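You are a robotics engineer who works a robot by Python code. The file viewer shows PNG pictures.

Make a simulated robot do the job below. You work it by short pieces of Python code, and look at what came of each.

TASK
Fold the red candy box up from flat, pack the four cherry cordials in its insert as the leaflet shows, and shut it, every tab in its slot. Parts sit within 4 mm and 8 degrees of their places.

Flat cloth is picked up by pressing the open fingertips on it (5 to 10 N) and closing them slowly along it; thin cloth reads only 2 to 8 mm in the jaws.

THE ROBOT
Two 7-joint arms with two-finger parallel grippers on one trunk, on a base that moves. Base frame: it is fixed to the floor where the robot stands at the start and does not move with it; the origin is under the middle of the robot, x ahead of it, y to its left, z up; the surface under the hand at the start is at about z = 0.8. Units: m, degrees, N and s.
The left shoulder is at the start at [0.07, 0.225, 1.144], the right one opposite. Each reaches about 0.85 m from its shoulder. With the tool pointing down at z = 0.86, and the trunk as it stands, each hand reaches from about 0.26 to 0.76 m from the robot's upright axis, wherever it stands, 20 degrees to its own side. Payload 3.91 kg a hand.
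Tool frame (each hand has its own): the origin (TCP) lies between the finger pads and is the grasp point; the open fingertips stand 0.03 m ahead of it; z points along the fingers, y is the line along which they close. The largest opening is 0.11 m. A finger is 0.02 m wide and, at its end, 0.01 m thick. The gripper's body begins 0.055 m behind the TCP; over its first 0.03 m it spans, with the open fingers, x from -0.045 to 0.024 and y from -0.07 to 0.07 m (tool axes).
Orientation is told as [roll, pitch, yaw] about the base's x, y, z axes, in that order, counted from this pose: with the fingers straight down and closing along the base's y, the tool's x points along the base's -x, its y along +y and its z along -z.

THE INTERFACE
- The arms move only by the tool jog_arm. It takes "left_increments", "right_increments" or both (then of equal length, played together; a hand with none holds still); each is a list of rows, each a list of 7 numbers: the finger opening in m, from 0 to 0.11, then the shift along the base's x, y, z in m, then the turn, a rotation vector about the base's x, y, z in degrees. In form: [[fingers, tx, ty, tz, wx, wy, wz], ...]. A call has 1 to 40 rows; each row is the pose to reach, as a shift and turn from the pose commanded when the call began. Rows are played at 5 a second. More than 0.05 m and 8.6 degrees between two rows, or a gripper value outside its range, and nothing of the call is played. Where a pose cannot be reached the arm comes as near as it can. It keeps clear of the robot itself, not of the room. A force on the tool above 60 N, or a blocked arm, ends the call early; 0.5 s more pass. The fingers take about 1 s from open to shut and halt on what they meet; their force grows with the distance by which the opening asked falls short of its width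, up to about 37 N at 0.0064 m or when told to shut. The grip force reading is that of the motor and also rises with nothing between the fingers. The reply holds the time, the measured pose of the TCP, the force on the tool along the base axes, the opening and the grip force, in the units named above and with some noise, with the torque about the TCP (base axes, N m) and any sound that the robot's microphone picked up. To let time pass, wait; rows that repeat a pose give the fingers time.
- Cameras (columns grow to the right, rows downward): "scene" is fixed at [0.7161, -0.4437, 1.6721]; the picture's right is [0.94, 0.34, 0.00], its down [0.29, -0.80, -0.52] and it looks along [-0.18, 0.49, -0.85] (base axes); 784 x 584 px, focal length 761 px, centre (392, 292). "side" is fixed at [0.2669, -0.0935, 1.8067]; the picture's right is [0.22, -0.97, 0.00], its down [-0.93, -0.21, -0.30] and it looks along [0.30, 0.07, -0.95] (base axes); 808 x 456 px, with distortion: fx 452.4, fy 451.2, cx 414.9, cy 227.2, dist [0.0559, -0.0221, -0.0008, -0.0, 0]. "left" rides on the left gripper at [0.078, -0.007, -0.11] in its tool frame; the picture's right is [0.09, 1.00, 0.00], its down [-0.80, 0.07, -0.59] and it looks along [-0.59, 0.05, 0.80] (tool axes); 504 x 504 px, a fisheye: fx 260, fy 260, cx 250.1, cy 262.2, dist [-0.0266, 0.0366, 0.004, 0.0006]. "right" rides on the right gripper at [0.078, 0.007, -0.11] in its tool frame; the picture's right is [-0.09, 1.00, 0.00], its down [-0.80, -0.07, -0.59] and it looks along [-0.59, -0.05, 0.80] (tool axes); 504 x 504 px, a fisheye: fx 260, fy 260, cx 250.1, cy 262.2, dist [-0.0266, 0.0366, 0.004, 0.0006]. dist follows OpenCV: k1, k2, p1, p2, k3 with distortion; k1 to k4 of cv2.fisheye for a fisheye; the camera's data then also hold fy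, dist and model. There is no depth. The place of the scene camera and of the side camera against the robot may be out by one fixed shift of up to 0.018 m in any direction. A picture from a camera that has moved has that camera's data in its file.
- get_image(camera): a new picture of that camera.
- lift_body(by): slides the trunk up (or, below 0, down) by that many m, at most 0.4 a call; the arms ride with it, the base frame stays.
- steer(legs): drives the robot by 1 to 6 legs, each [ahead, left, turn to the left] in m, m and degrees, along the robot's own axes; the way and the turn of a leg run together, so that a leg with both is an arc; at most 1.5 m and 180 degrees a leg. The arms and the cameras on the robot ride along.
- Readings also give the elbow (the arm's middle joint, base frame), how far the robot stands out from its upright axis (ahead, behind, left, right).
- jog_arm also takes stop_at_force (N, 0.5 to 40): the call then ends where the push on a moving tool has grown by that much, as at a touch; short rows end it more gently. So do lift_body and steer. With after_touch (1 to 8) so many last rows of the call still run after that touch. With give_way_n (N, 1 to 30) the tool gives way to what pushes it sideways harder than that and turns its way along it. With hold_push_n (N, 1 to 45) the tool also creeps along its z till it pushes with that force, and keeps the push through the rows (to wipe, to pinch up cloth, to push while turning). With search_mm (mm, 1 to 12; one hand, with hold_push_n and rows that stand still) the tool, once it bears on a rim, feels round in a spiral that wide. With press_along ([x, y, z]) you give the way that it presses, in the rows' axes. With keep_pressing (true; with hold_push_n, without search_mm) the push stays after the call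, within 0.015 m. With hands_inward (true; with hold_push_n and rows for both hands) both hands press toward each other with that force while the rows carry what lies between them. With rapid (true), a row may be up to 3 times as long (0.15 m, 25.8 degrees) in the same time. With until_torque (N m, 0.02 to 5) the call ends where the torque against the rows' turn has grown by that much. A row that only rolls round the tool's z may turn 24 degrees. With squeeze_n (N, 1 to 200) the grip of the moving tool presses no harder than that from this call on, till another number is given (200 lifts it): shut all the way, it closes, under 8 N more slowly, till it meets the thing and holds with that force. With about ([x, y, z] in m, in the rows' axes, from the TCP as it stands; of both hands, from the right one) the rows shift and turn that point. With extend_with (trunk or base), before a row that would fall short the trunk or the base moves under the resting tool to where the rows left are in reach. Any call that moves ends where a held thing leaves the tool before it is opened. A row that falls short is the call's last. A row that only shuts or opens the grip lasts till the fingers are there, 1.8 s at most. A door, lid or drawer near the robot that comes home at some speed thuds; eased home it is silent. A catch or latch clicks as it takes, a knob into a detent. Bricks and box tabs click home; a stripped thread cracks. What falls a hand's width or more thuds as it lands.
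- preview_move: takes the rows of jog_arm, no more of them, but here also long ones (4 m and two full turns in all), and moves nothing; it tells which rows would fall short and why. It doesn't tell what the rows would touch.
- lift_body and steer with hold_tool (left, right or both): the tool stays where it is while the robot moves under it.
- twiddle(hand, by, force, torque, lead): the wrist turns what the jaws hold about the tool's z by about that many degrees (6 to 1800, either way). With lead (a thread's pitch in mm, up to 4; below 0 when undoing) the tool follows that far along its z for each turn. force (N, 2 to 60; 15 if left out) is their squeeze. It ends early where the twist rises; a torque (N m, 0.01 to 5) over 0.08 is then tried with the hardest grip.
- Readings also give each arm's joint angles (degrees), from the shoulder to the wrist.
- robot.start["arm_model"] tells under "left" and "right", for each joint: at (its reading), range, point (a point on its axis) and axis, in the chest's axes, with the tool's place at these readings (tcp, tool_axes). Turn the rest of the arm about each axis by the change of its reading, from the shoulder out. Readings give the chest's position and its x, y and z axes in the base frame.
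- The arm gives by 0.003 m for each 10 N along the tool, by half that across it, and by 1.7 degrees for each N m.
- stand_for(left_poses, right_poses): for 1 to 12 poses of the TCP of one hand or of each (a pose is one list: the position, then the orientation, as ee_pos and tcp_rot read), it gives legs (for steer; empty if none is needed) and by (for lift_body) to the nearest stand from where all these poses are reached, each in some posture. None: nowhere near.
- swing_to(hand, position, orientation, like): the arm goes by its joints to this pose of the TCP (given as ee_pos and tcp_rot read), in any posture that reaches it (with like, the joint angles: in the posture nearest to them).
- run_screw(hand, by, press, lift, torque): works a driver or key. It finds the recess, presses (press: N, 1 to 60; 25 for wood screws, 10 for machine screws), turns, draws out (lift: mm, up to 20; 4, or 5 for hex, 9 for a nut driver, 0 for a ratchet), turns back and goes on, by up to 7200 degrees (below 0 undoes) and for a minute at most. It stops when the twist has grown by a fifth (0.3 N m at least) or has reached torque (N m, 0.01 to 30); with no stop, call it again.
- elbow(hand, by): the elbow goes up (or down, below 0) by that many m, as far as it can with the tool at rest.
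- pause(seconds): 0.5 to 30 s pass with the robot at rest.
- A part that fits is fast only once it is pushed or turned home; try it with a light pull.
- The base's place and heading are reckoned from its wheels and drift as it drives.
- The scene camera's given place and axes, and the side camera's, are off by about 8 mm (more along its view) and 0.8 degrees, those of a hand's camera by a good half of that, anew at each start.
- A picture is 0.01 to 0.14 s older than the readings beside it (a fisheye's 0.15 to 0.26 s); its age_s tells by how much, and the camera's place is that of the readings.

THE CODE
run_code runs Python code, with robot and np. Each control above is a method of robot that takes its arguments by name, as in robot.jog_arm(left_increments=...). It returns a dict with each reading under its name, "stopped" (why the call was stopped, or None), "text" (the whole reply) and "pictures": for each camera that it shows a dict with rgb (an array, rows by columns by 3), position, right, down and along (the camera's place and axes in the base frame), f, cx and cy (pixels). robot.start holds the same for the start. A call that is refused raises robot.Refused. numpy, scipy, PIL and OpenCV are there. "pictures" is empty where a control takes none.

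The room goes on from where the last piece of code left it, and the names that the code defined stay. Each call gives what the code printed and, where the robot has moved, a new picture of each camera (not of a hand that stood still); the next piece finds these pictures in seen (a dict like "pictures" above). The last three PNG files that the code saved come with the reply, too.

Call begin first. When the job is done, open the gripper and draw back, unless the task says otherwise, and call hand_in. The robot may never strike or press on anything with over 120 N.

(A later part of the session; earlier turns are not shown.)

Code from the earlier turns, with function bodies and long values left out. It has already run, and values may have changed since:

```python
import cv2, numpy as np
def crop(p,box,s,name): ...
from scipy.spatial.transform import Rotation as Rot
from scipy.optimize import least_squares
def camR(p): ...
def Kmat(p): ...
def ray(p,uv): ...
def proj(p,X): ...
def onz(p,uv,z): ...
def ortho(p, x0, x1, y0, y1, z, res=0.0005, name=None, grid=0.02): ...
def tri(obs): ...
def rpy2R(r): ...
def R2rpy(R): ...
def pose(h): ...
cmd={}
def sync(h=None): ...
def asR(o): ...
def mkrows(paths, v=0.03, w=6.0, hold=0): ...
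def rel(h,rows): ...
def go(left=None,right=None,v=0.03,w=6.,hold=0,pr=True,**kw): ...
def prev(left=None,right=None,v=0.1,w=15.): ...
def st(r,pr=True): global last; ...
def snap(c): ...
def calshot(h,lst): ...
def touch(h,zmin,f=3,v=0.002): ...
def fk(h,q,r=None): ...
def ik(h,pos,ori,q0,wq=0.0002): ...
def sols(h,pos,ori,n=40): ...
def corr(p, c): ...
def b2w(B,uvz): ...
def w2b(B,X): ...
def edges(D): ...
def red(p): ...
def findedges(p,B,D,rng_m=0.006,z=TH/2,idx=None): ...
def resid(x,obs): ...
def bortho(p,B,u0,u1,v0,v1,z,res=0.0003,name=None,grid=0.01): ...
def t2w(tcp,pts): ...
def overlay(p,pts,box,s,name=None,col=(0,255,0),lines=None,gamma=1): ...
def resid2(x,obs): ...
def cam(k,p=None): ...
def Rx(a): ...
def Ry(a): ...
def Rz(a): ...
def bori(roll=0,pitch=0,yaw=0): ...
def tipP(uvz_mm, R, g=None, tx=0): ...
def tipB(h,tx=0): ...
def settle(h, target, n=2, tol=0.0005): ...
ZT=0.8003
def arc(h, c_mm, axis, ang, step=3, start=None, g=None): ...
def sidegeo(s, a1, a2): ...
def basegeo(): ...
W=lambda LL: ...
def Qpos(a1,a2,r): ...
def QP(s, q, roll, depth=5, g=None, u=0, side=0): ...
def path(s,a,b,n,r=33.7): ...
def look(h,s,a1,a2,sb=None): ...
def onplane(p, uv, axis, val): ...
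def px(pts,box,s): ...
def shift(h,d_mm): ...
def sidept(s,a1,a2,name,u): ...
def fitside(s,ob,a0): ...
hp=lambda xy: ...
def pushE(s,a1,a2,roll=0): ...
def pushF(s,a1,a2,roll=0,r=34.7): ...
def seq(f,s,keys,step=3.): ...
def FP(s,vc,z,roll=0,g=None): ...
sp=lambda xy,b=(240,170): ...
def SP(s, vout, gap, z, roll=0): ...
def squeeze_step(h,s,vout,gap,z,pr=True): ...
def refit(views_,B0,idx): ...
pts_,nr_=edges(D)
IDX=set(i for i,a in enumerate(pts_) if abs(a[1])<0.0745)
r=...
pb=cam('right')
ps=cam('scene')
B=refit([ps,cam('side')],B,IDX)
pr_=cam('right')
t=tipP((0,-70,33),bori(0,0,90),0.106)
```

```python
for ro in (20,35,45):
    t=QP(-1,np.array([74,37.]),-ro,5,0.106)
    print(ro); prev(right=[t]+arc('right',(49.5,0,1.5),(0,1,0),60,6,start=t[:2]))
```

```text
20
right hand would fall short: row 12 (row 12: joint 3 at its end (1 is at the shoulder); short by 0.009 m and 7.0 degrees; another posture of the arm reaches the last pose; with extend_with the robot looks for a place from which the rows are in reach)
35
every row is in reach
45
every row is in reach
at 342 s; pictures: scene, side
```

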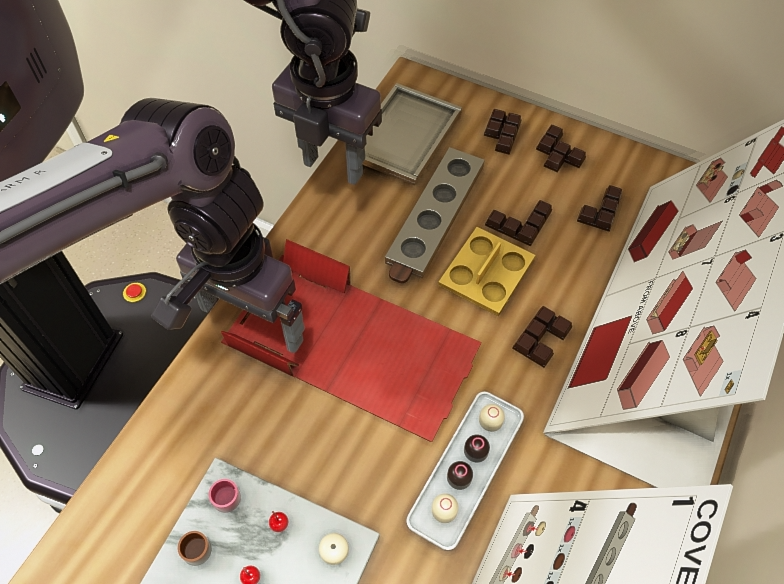

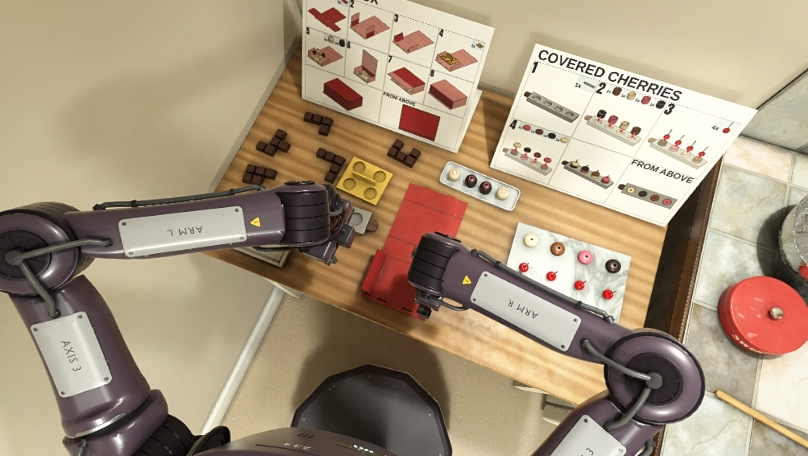

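```python
t=QP(-1,np.array([75,36.5]),-31,5,0.106,u=0.3)
go(right=[(t[0]+[0,0,0.035],t[1],0.106)],v=0.015,hold=0,pr=False)
go(right=[t],v=0.006,hold=2,pr=False)
pa=cam('right'); overlay(pa,None,(110,130,390,310),4.5,'c.png',lines=W(sidegeo(-1,88,159)+basegeo()),gamma=0.8)
go(right=[(None,None,0.08)],hold=6,squeeze_n=16)
prev(right=arc('right',(49.5,0,1.5),(0,1,0),54,6))
T0=cmd['right']
go(right=arc('right',(49.5,0,1.5),(0,1,0),28,2),hold=2)
crop(snap('scene'),(150,180,520,460),3.5,'a.png')
```

```text
L [0.4564 0.1078 0.9813] [  0.1  -0.2 -97.8] F [-0.2 -0.1  0.2] T [-0.03 -0.01  0.02] w 0.0502 g 0.1 q [ 128   28 -118  107  -72   29   68] el [0.29 0.35 1.31]
R [ 0.4253 -0.1057  0.8589] [  0. -31.  82.] F [ 0.2 -0.   0.8] T [ 0.03 -0.1   0.  ] w 0.0932 g 14.6 q [ 104   56 -119  120  -42    9   71] el [ 0.25 -0.46  1.18]
t 348.8 stopped None ["right joints allow a turn about the tool's z of: [100.0, -250.0]"]
every row is in reach
L [0.4563 0.1079 0.9813] [  0.1  -0.2 -97.8] F [ 0.1 -0.  -0.1] T [ 0.   -0.03  0.01] w 0.0502 g 0.0 q [ 128   28 -118  107  -71   29   69] el [0.29 0.35 1.31]
R [ 0.4591 -0.1113  0.8765] [ 31.2 -27.2  66.7] F [ 0.3 -0.1  4.2] T [ 0.11 -0.32  0.04] w 0.0932 g 14.9 q [ 102   43 -118   95  -51   44   75] el [ 0.3  -0.42  1.19]
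t 352.1 stopped None ["right joints allow a turn about the tool's z of: [110.0, -260.0]"]
at 352 s; pictures: scene, right, side, c.png, a.png
```

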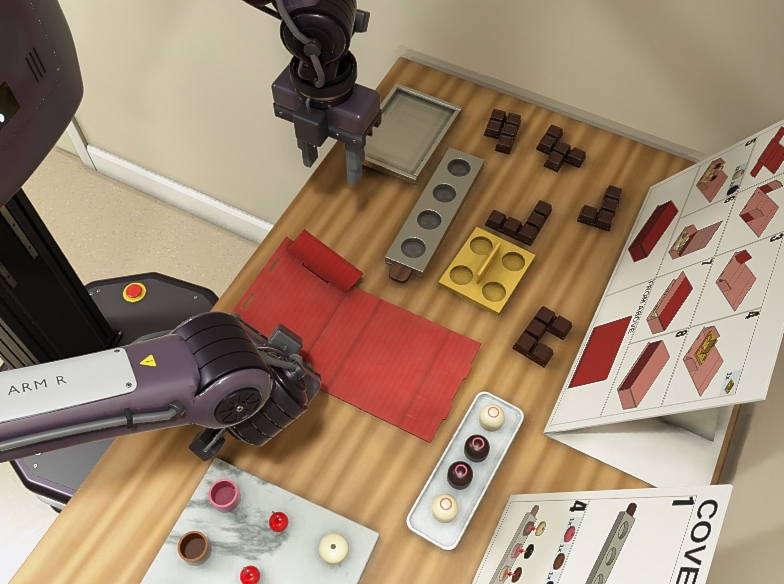

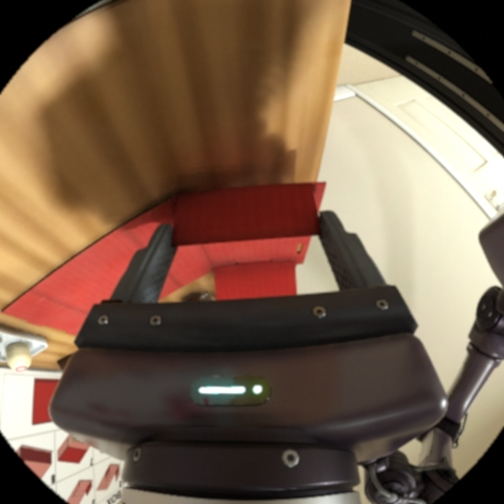

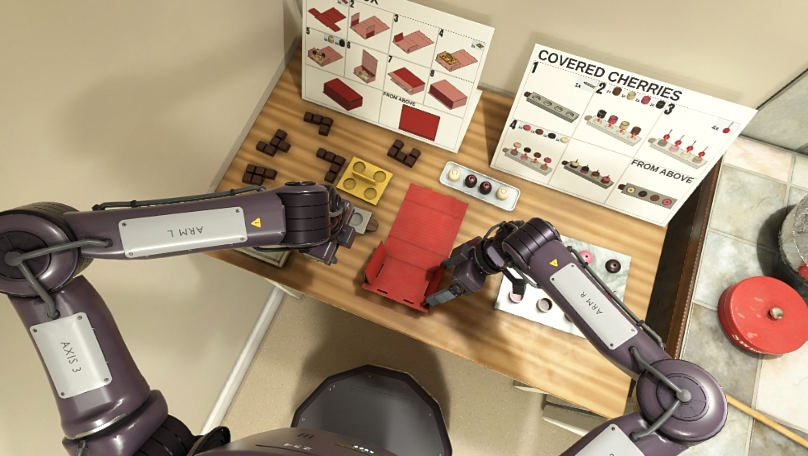

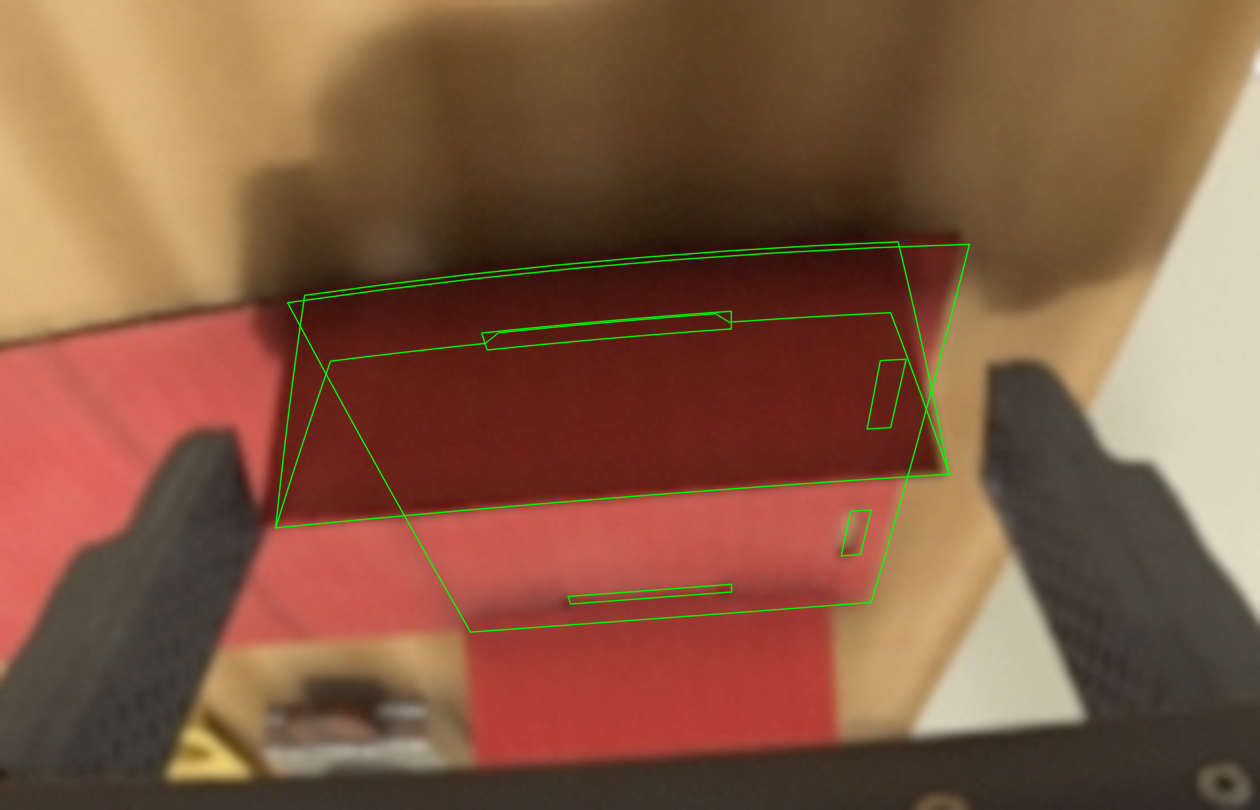

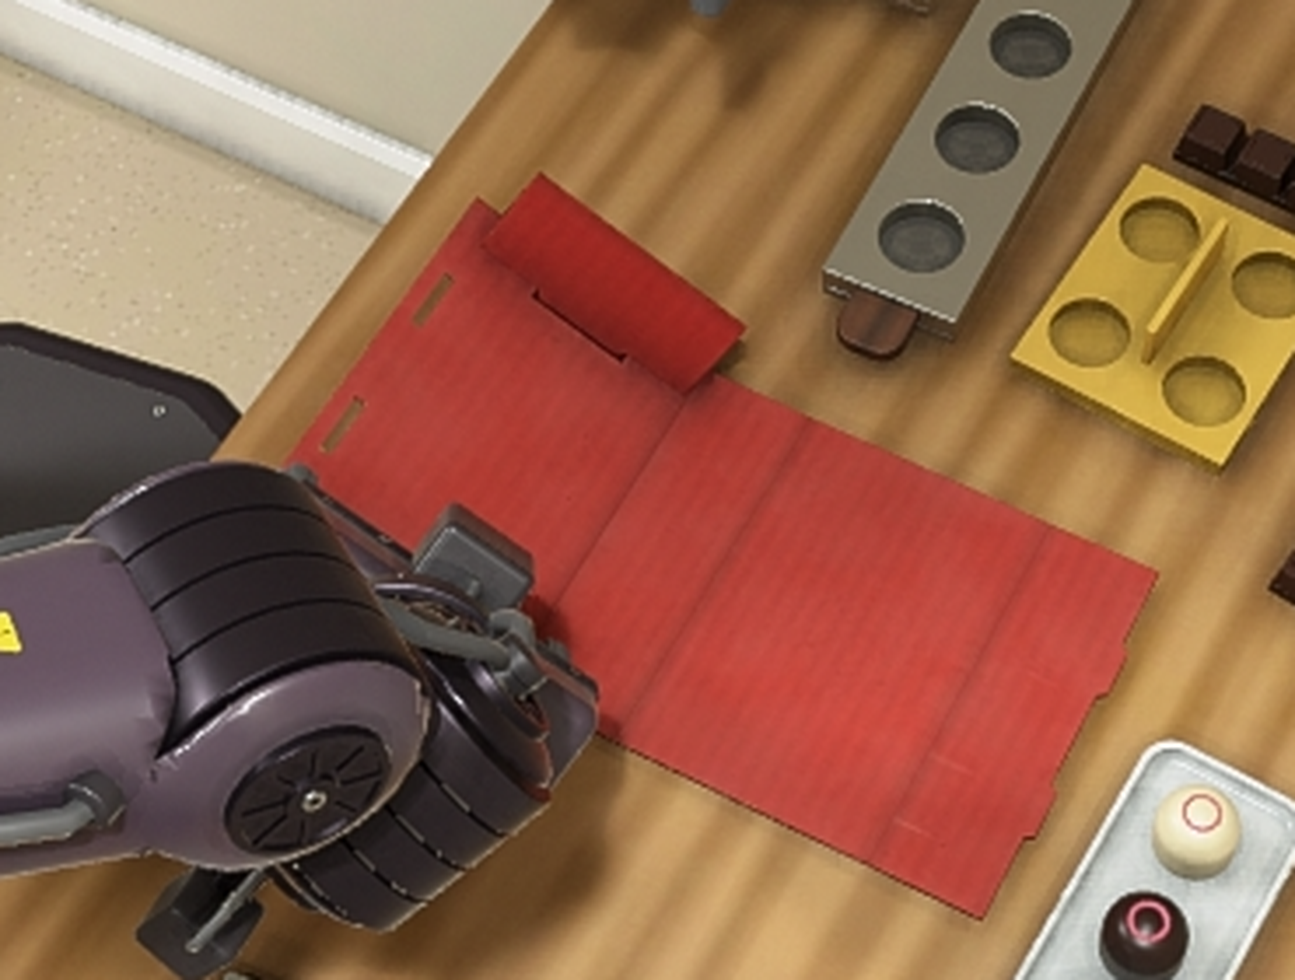

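```python
go(right=arc('right',(49.5,0,1.5),(0,1,0),26,2),hold=3)
crop(snap('scene'),(150,180,520,460),3,'c.png')
go(right=arc('right',(49.5,0,1.5),(0,1,0),-54,3),hold=2)
go(right=[(None,None,0.106)],hold=5,squeeze_n=200,pr=False)
go(right=[shift('right',(0,-30,50)),tipP((0,-150,130),bori(0,0,90),0.106)],v=0.012,hold=2)
def chain(h1,h2,h3):
    P1=np.array([49.5,1.]); d=lambda a:np.array([np.cos(np.radians(a)),np.sin(np.radians(a))])
    P2=P1+44.5*d(h1); P3=P2+99*d(h1+h2); E=P3+43*d(h1+h2+h3); T=P3+46*d(h1+h2+h3)
    return P1,P2,P3,E,T
def lidgeo(h1,h2,h3):
    P1,P2,P3,E,T=chain(h1,h2,h3); f=lambda v,q:(q[0]/1000,v/1000.,q[1]/1000); w=73.7
    return [[f(w,P1),f(w,P2),f(w,P3),f(w,E),f(41,E),f(39,T),f(21,T),f(19,E),f(-19,E),f(-21,T),f(-39,T),f(-41,E),f(-w,E),f(-w,P3),f(-w,P2),f(-w,P1)],[f(w,P2),f(-w,P2)],[f(w,P3),f(-w,P3)]]
def boxgeo(h1,h2,h3): return W(sidegeo(1,88,160)+sidegeo(-1,88,160)+basegeo()+lidgeo(h1,h2,h3))
ps=cam('scene'); overlay(ps,None,(190,200,510,460),4,'a.png',lines=boxgeo(29,0,0),gamma=0.8)
pd=cam('side'); overlay(pd,None,(330,150,510,340),6,'b.png',lines=boxgeo(29,0,0),gamma=0.8);
```

```text
L [0.4563 0.108  0.9814] [  0.1  -0.2 -97.8] F [-0.2  0.1  0.1] T [ 0.    0.01 -0.01] w 0.0502 g 0.0 q [ 128   28 -118  108  -71   29   69] el [0.29 0.35 1.31]
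R [ 0.4909 -0.1158  0.8753] [ 57.9 -17.8  56.3] F [-0.1 -0.9  4.1] T [ 0.16 -0.16  0.06] w 0.0932 g 14.8 q [  98   21 -133   62  -56   84   69] el [ 0.35 -0.32  1.18]
t 355.4 stopped None ["right joints allow a turn about the tool's z of: [80.0, -290.0]"]
L [0.4563 0.1078 0.9814] [  0.1  -0.2 -97.8] F [-0.  -0.  -0.3] T [-0.01  0.   -0.03] w 0.0502 g 0.1 q [ 128   28 -118  107  -71   29   68] el [0.29 0.35 1.31]
R [ 0.4252 -0.1067  0.8591] [  0.2 -31.1  82. ] F [0.2 0.2 1.6] T [ 0.    0.01 -0.01] w 0.0932 g 14.6 q [ 101   57 -115  120  -44    8   70] el [ 0.25 -0.47  1.17]
t 359.8 stopped None ["right joints allow a turn about the tool's z of: [100.0, -250.0]"]
L [0.4565 0.1076 0.9811] [  0.   -0.2 -97.8] F [ 0.1 -0.  -0.1] T [-0.01  0.02  0.01] w 0.0502 g 0.1 q [ 128   28 -118  107  -71   29   68] el [0.29 0.35 1.31]
R [ 0.4166 -0.1685  0.9607] [ 0.2 -0.2 81.8] F [ 0.2 -0.2 -0.2] T [ 0.01 -0.02  0.01] w 0.106 g 0.1 q [ 127   42 -118  119  -75   22   82] el [ 0.26 -0.41  1.28]
t 364.4 stopped None ["right joints allow a turn about the tool's z of: [90.0, -260.0]"]
at 364 s; pictures: scene, right, side, c.png, a.png, b.png
```

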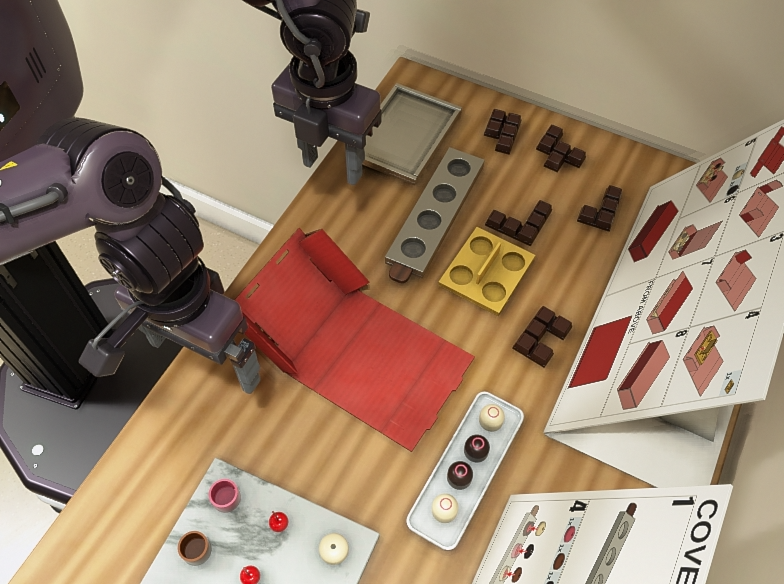

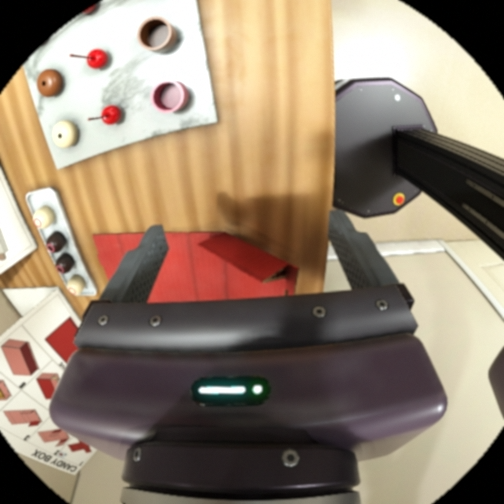

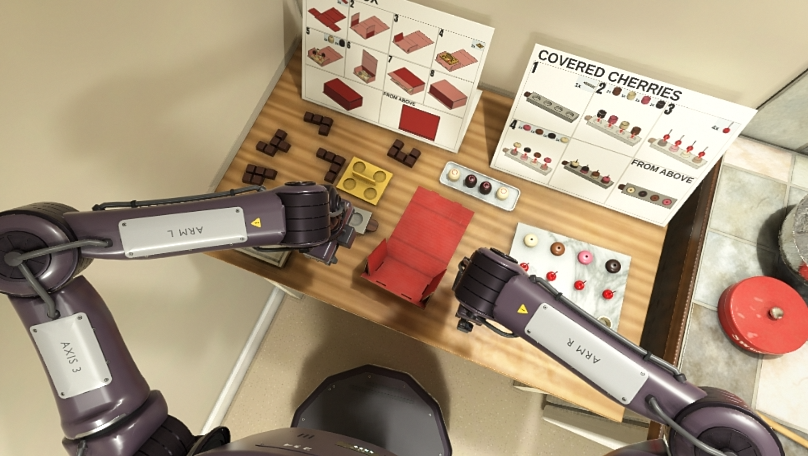

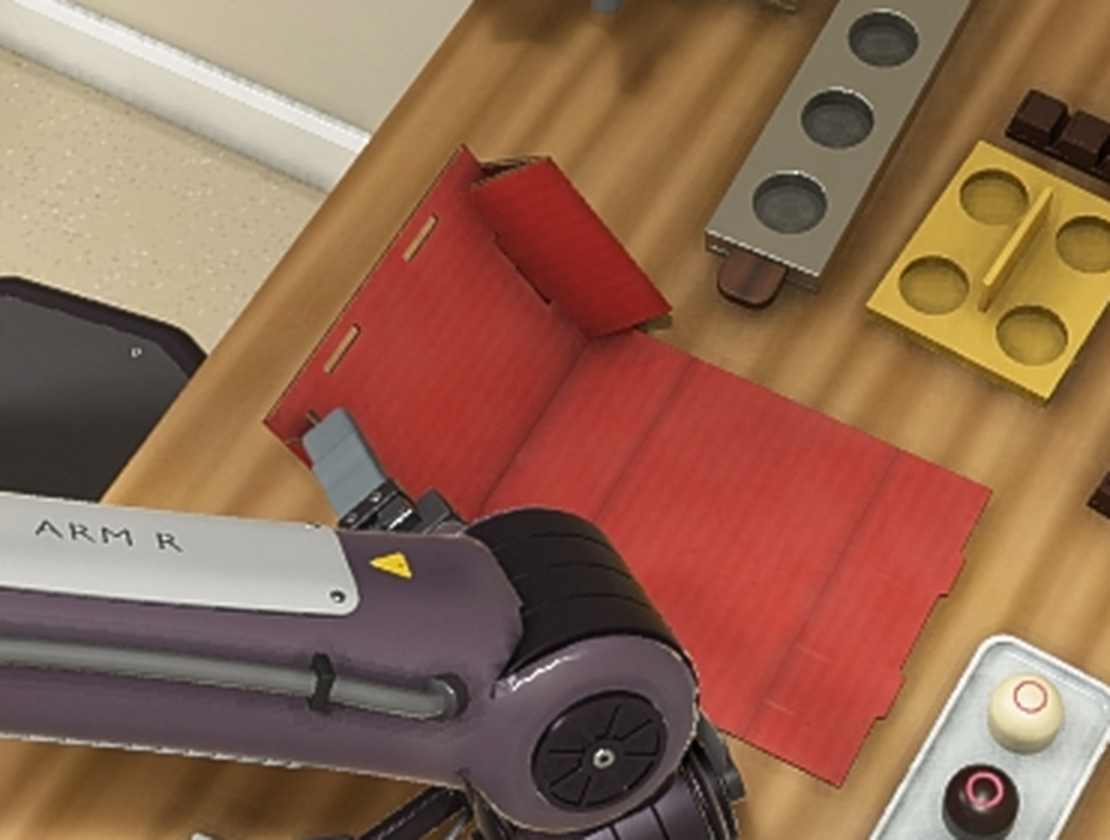

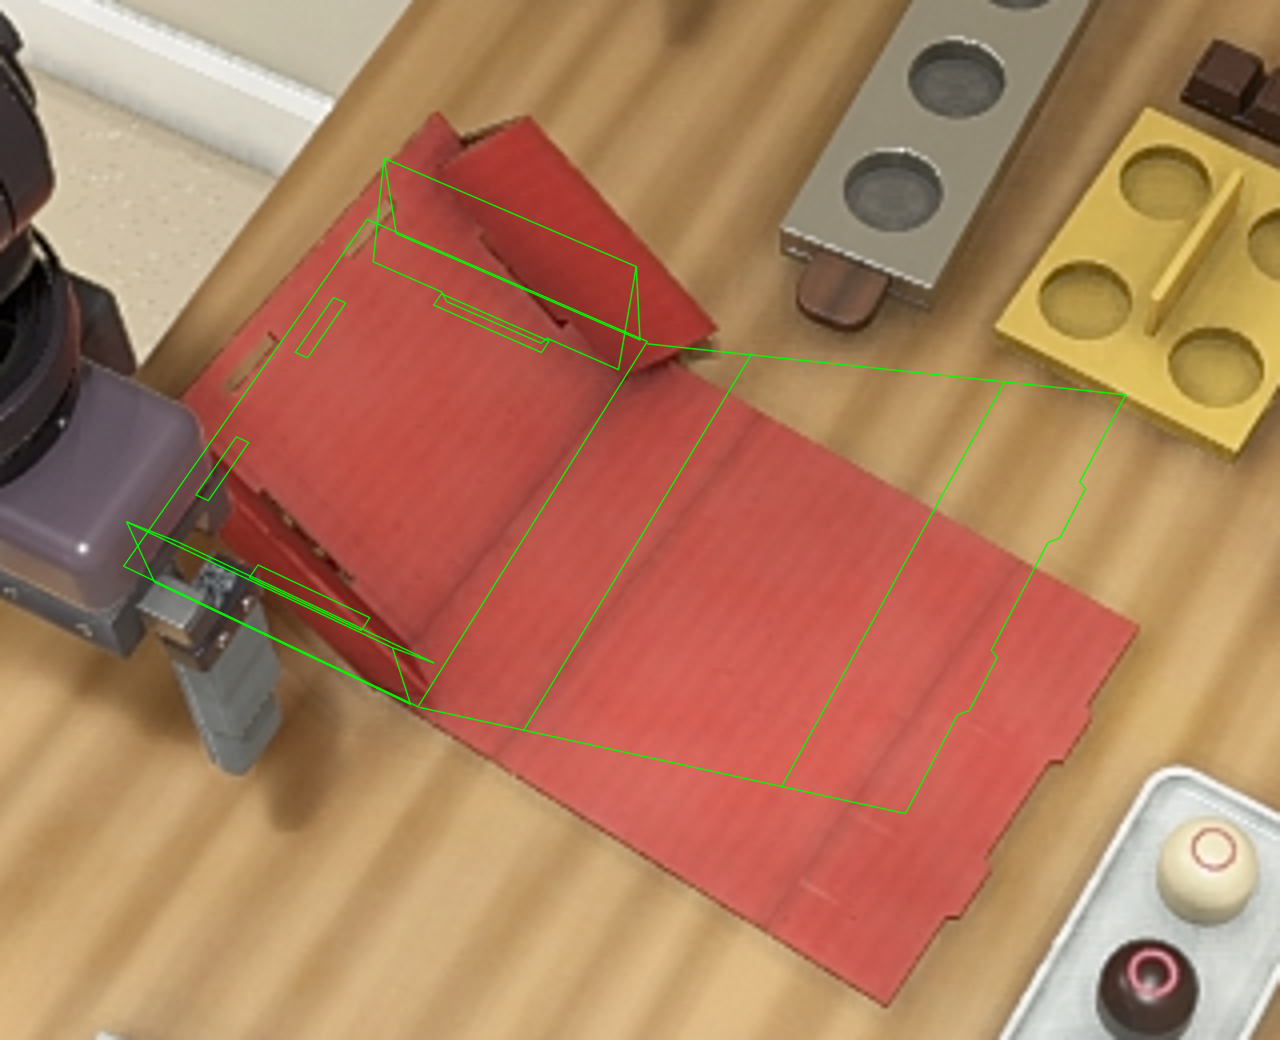

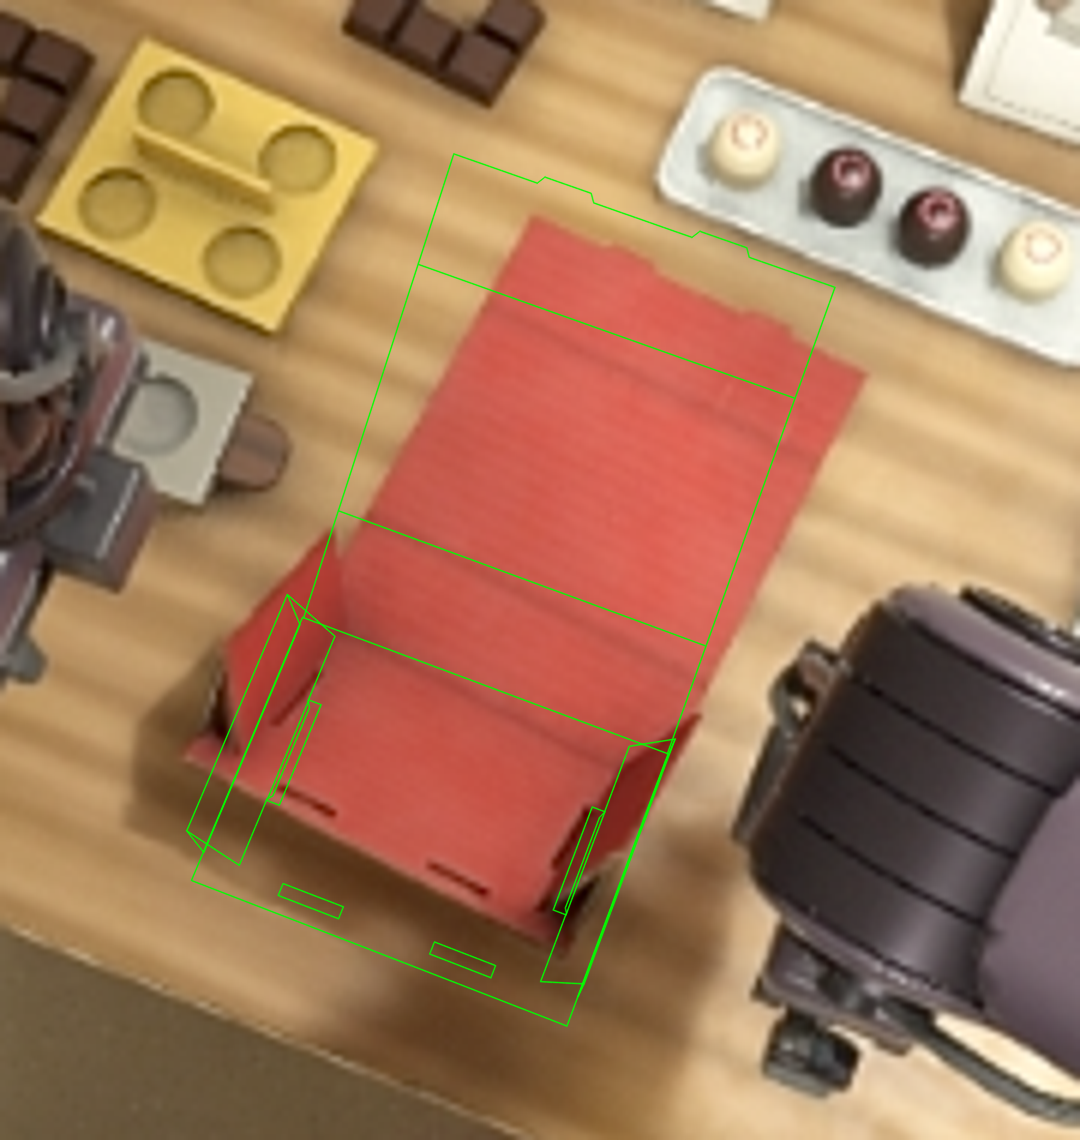

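```python
IDL=set(i for i,a in enumerate(pts_) if a[0]>0.09)
c1=onz(ps,px([(1139,627),(886,1005)],(190,200),4),ZT+0.001); print(c1)
yaw=np.degrees(np.arctan2(*(c1[0]-c1[1])[1::-1]))-90; m=c1.mean(0)[:2]-0.236*np.array([np.cos(np.radians(yaw)),np.sin(np.radians(yaw))])
Bhome=B.copy(); B=refit([ps,pd],np.r_[m,yaw],IDL)
def tilt(L,th):
    c=np.array([0.0495,0,0.001]); return [(np.array(l)-c)@Ry(th).T+c for l in L]
def f(x):
    P_=tilt([[(-0.058,0.074,0.001),(-0.0467,0.0755,0.043),(0.0467,0.0755,0.043)]],x[0])[0]
    return (proj(ps,b2w(B,P_))-px([(437,113),(528,117),(717,326)],(190,200),4)).ravel()
s=least_squares(f,[30]); TH1=s.x[0]; print(TH1,s.fun)
G=W(tilt(sidegeo(1,88,160)+sidegeo(-1,88,160)+basegeo(),TH1)+lidgeo(0,0,0))
overlay(ps,None,(190,200,510,460),4,'a.png',lines=G,gamma=0.8); overlay(cam('right'),None,(110,180,390,310),4.5,'b.png',lines=G,gamma=0.8);
```

```text
[[ 0.6795 -0.0015  0.8013]
 [ 0.6434 -0.1437  0.8013]]
refit [44, 44] 0.19 [  0.4331  -0.0153 -14.1671]
43.035519141657986 [-0.3615 -0.8102 -0.1393 -0.3778 -0.0781  0.9268]
at 364 s; pictures: a.png, b.png
```

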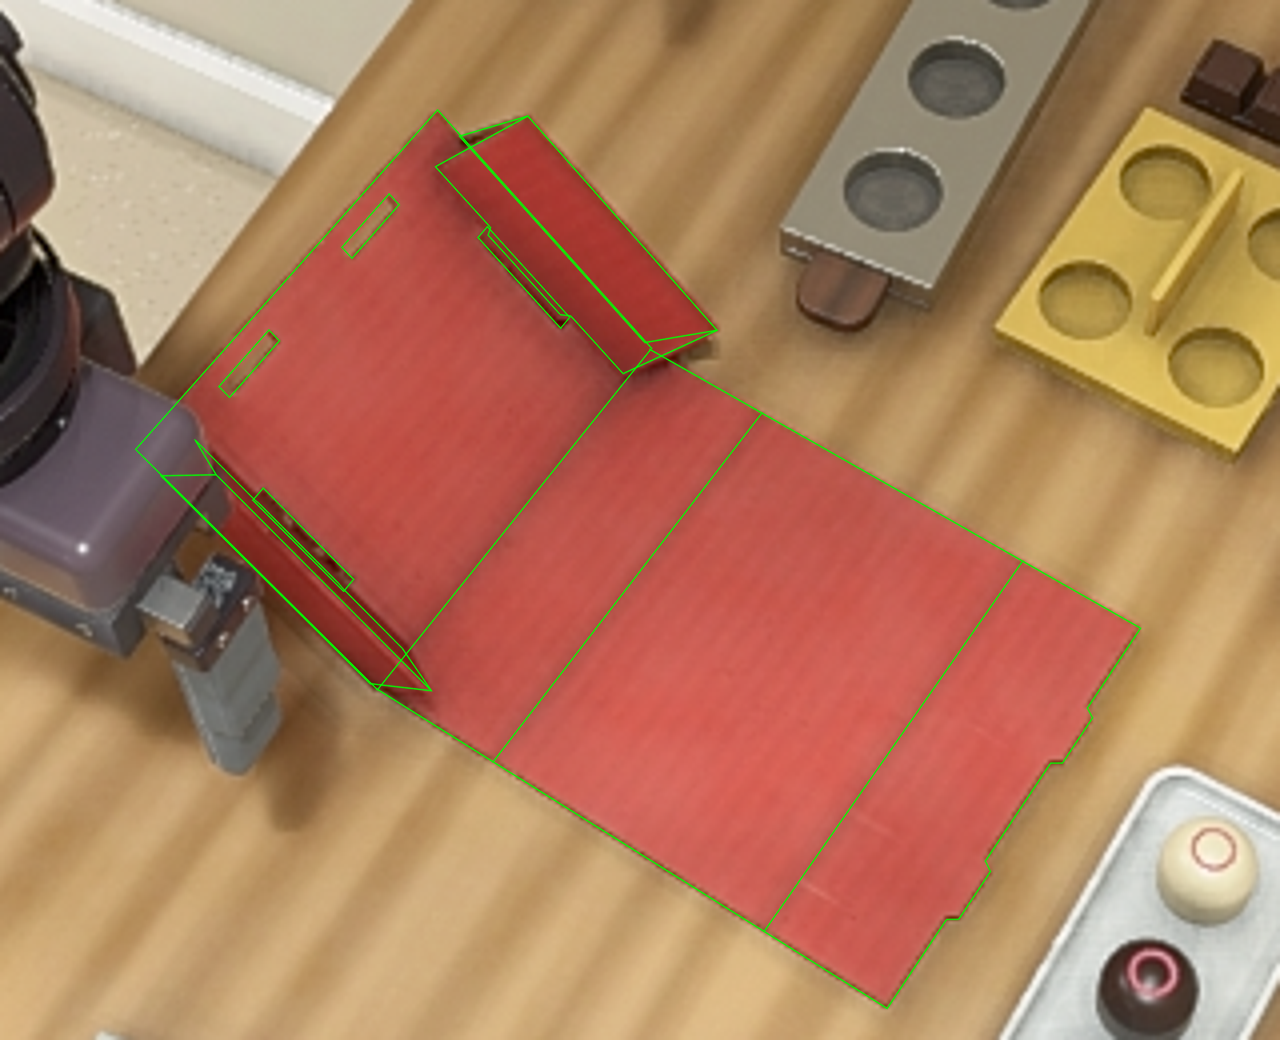

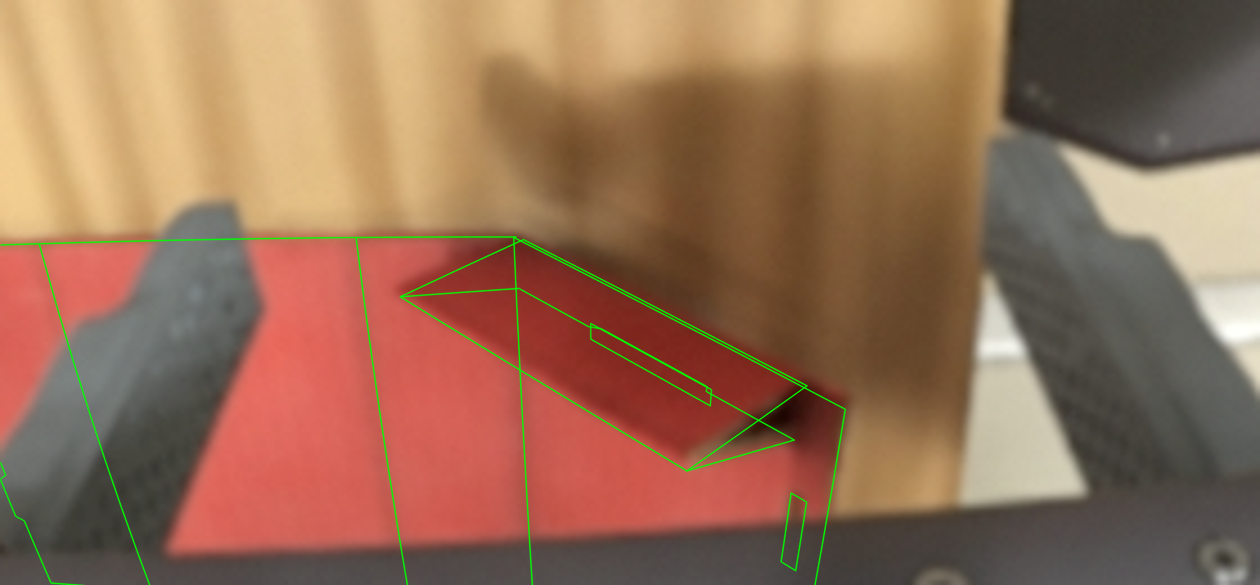

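```python
def rotp(t,c_mm,axis,ang):
    c=b2w(B,np.array(c_mm)/1000.)[0]; Q=Rot.from_rotvec(Rz(B[2])@np.array(axis,float)*np.radians(ang)).as_matrix()
    return (c+Q@(t[0]-c),Q@t[1],t[2])
t=rotp(QP(-1,np.array([75,36.5]),-31,5,0.108,u=0.5),(49.5,0,1),(0,1,0),TH1)
pre=(t[0]-t[1][:,2]*0.045,t[1],0.108)
prev(right=[pre,t])
go(right=[pre],v=0.02,hold=2)
go(right=[t],v=0.005,hold=2)
pa=cam('right'); overlay(pa,None,(110,130,390,310),4.5,'c.png',lines=G,gamma=0.8);
```

```text
every row is in reach
L [0.4562 0.1077 0.9815] [  0.1  -0.2 -97.8] F [-0.1 -0.1  0.1] T [-0.02  0.   -0.01] w 0.0502 g 0.1 q [ 128   28 -118  108  -71   29   69] el [0.29 0.35 1.31]
R [ 0.4815 -0.1414  0.9064] [ 47.5 -22.   53.4] F [ 0.3  0.4 -0.1] T [-0.02  0.   -0.02] w 0.106 g 0.0 q [ 100   40 -116   79  -64   62   72] el [ 0.31 -0.4   1.18]
t 367.0 stopped None ["right joints allow a turn about the tool's z of: [110.0, -270.0]"]
L [0.4565 0.1078 0.9812] [  0.   -0.2 -97.8] F [-0.  -0.2 -0.3] T [ 0.   -0.03 -0.02] w 0.0502 g 0.0 q [ 128   28 -118  108  -71   28   69] el [0.29 0.35 1.31]
R [ 0.4619 -0.1117  0.8758] [ 47.5 -21.9  53.4] F [ 0.  -0.4 -0.4] T [-0.02  0.02  0.  ] w 0.106 g 0.1 q [  95   40 -113   84  -57   56   78] el [ 0.31 -0.41  1.16]
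t 369.3 stopped None ["right joints allow a turn about the tool's z of: [100.0, -280.0]"]
at 369 s; pictures: scene, right, side, c.png
```

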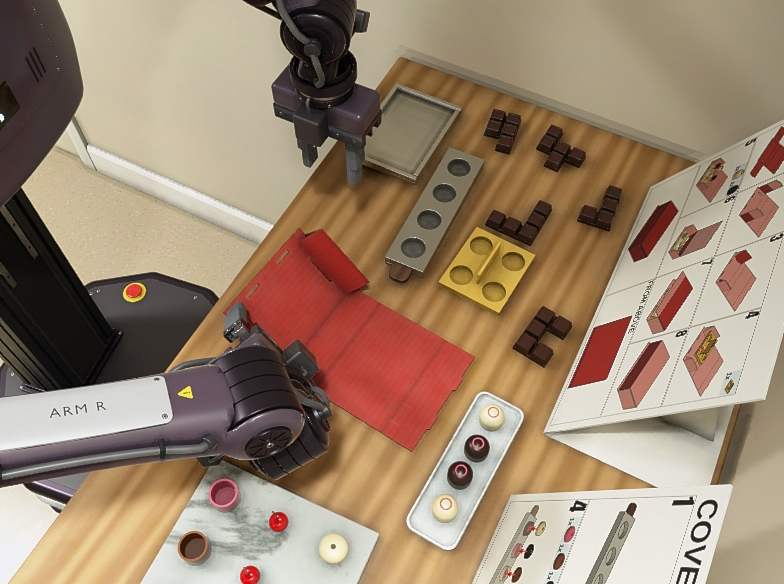

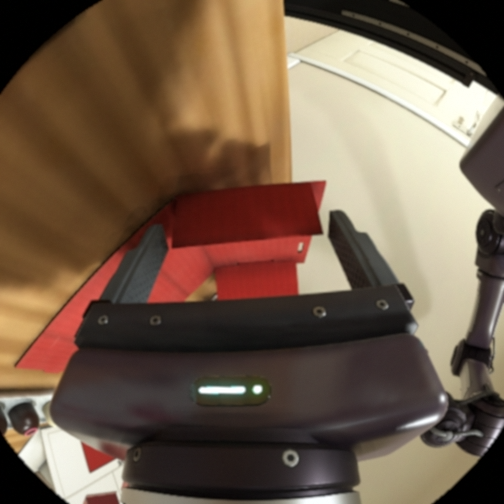

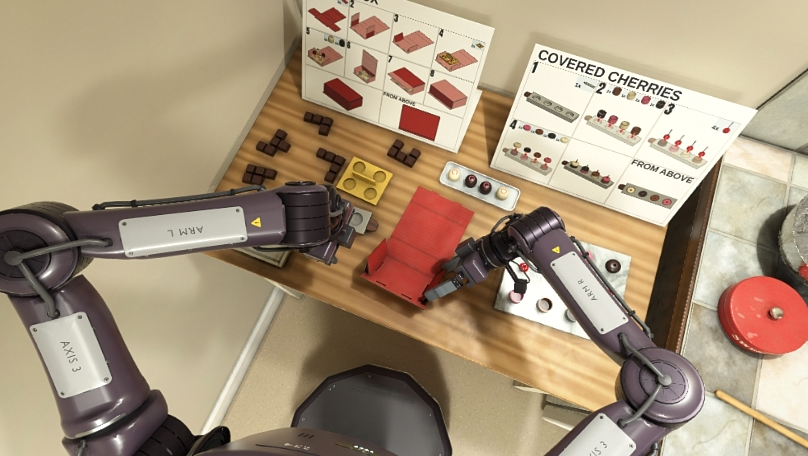

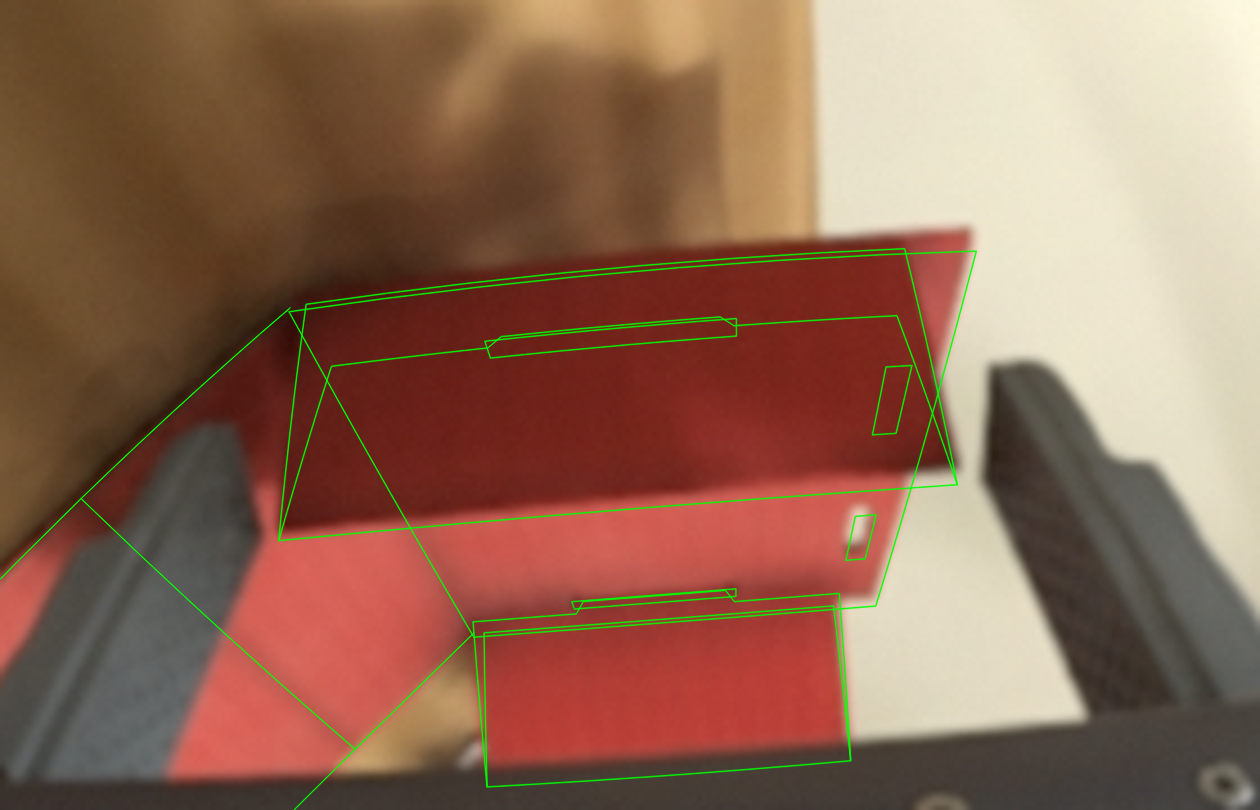

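```python
go(right=[(None,None,0.08)],hold=6,squeeze_n=18)
go(right=arc('right',(49.5,0,1),(0,1,0),-TH1,2.5),hold=2)
B=Bhome.copy()
t=QP(-1,np.array([75,36.5]),-31,5,None,u=0.5)
go(right=[shift('right',(0,0,2)),(t[0]+[0,0,0.002],t[1],None),t],v=0.002,w=1,hold=2)
ps=cam('scene'); pd=cam('side')
overlay(ps,None,(190,200,510,460),4,'a.png',lines=boxgeo(43,0,0),gamma=0.8)
overlay(pd,None,(330,150,510,340),6,'b.png',lines=boxgeo(43,0,0),gamma=0.8);
```

```text
L [0.4563 0.108  0.9813] [  0.1  -0.2 -97.8] F [-0.1  0.2 -0. ] T [ 0.01  0.   -0.01] w 0.0502 g 0.0 q [ 128   28 -118  107  -71   28   69] el [0.29 0.35 1.31]
R [ 0.4619 -0.1119  0.8763] [ 47.7 -21.9  53.4] F [-0.2  0.5  1.2] T [ 0.08 -0.08  0.04] w 0.0933 g 17.8 q [  95   40 -113   84  -58   56   78] el [ 0.31 -0.41  1.16]
t 371.6 stopped None ["right joints allow a turn about the tool's z of: [100.0, -280.0]"]
L [0.4566 0.1077 0.9813] [  0.   -0.2 -97.8] F [-0.  -0.2 -0. ] T [0.03 0.01 0.01] w 0.0502 g 0.1 q [ 128   28 -119  107  -71   28   69] el [0.29 0.35 1.31]
R [ 0.411  -0.0989  0.8597] [  0.4 -30.8  75.3] F [-0.  -0.   0.4] T [ 0.01  0.06 -0.01] w 0.0933 g 17.1 q [  97   59 -111  124  -45    1   77] el [ 0.24 -0.47  1.16]
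t 375.7 stopped None ["right joints allow a turn about the tool's z of: [100.0, -250.0]"]
L [0.4564 0.1077 0.9814] [  0.1  -0.2 -97.8] F [-0.   0.3 -0.1] T [ 0.   -0.02  0.  ] w 0.0502 g 0.1 q [ 128   28 -119  107  -71   28   69] el [0.29 0.35 1.31]
R [ 0.4273 -0.107   0.8597] [  0.4 -31.1  82. ] F [ 0.4 -0.3  1. ] T [0.04 0.1  0.01] w 0.0933 g 17.5 q [  97   58 -111  119  -46    8   69] el [ 0.25 -0.47  1.17]
t 378.4 stopped None ["right joints allow a turn about the tool's z of: [100.0, -250.0]"]
at 378 s; pictures: scene, right, side, a.png, b.png
```

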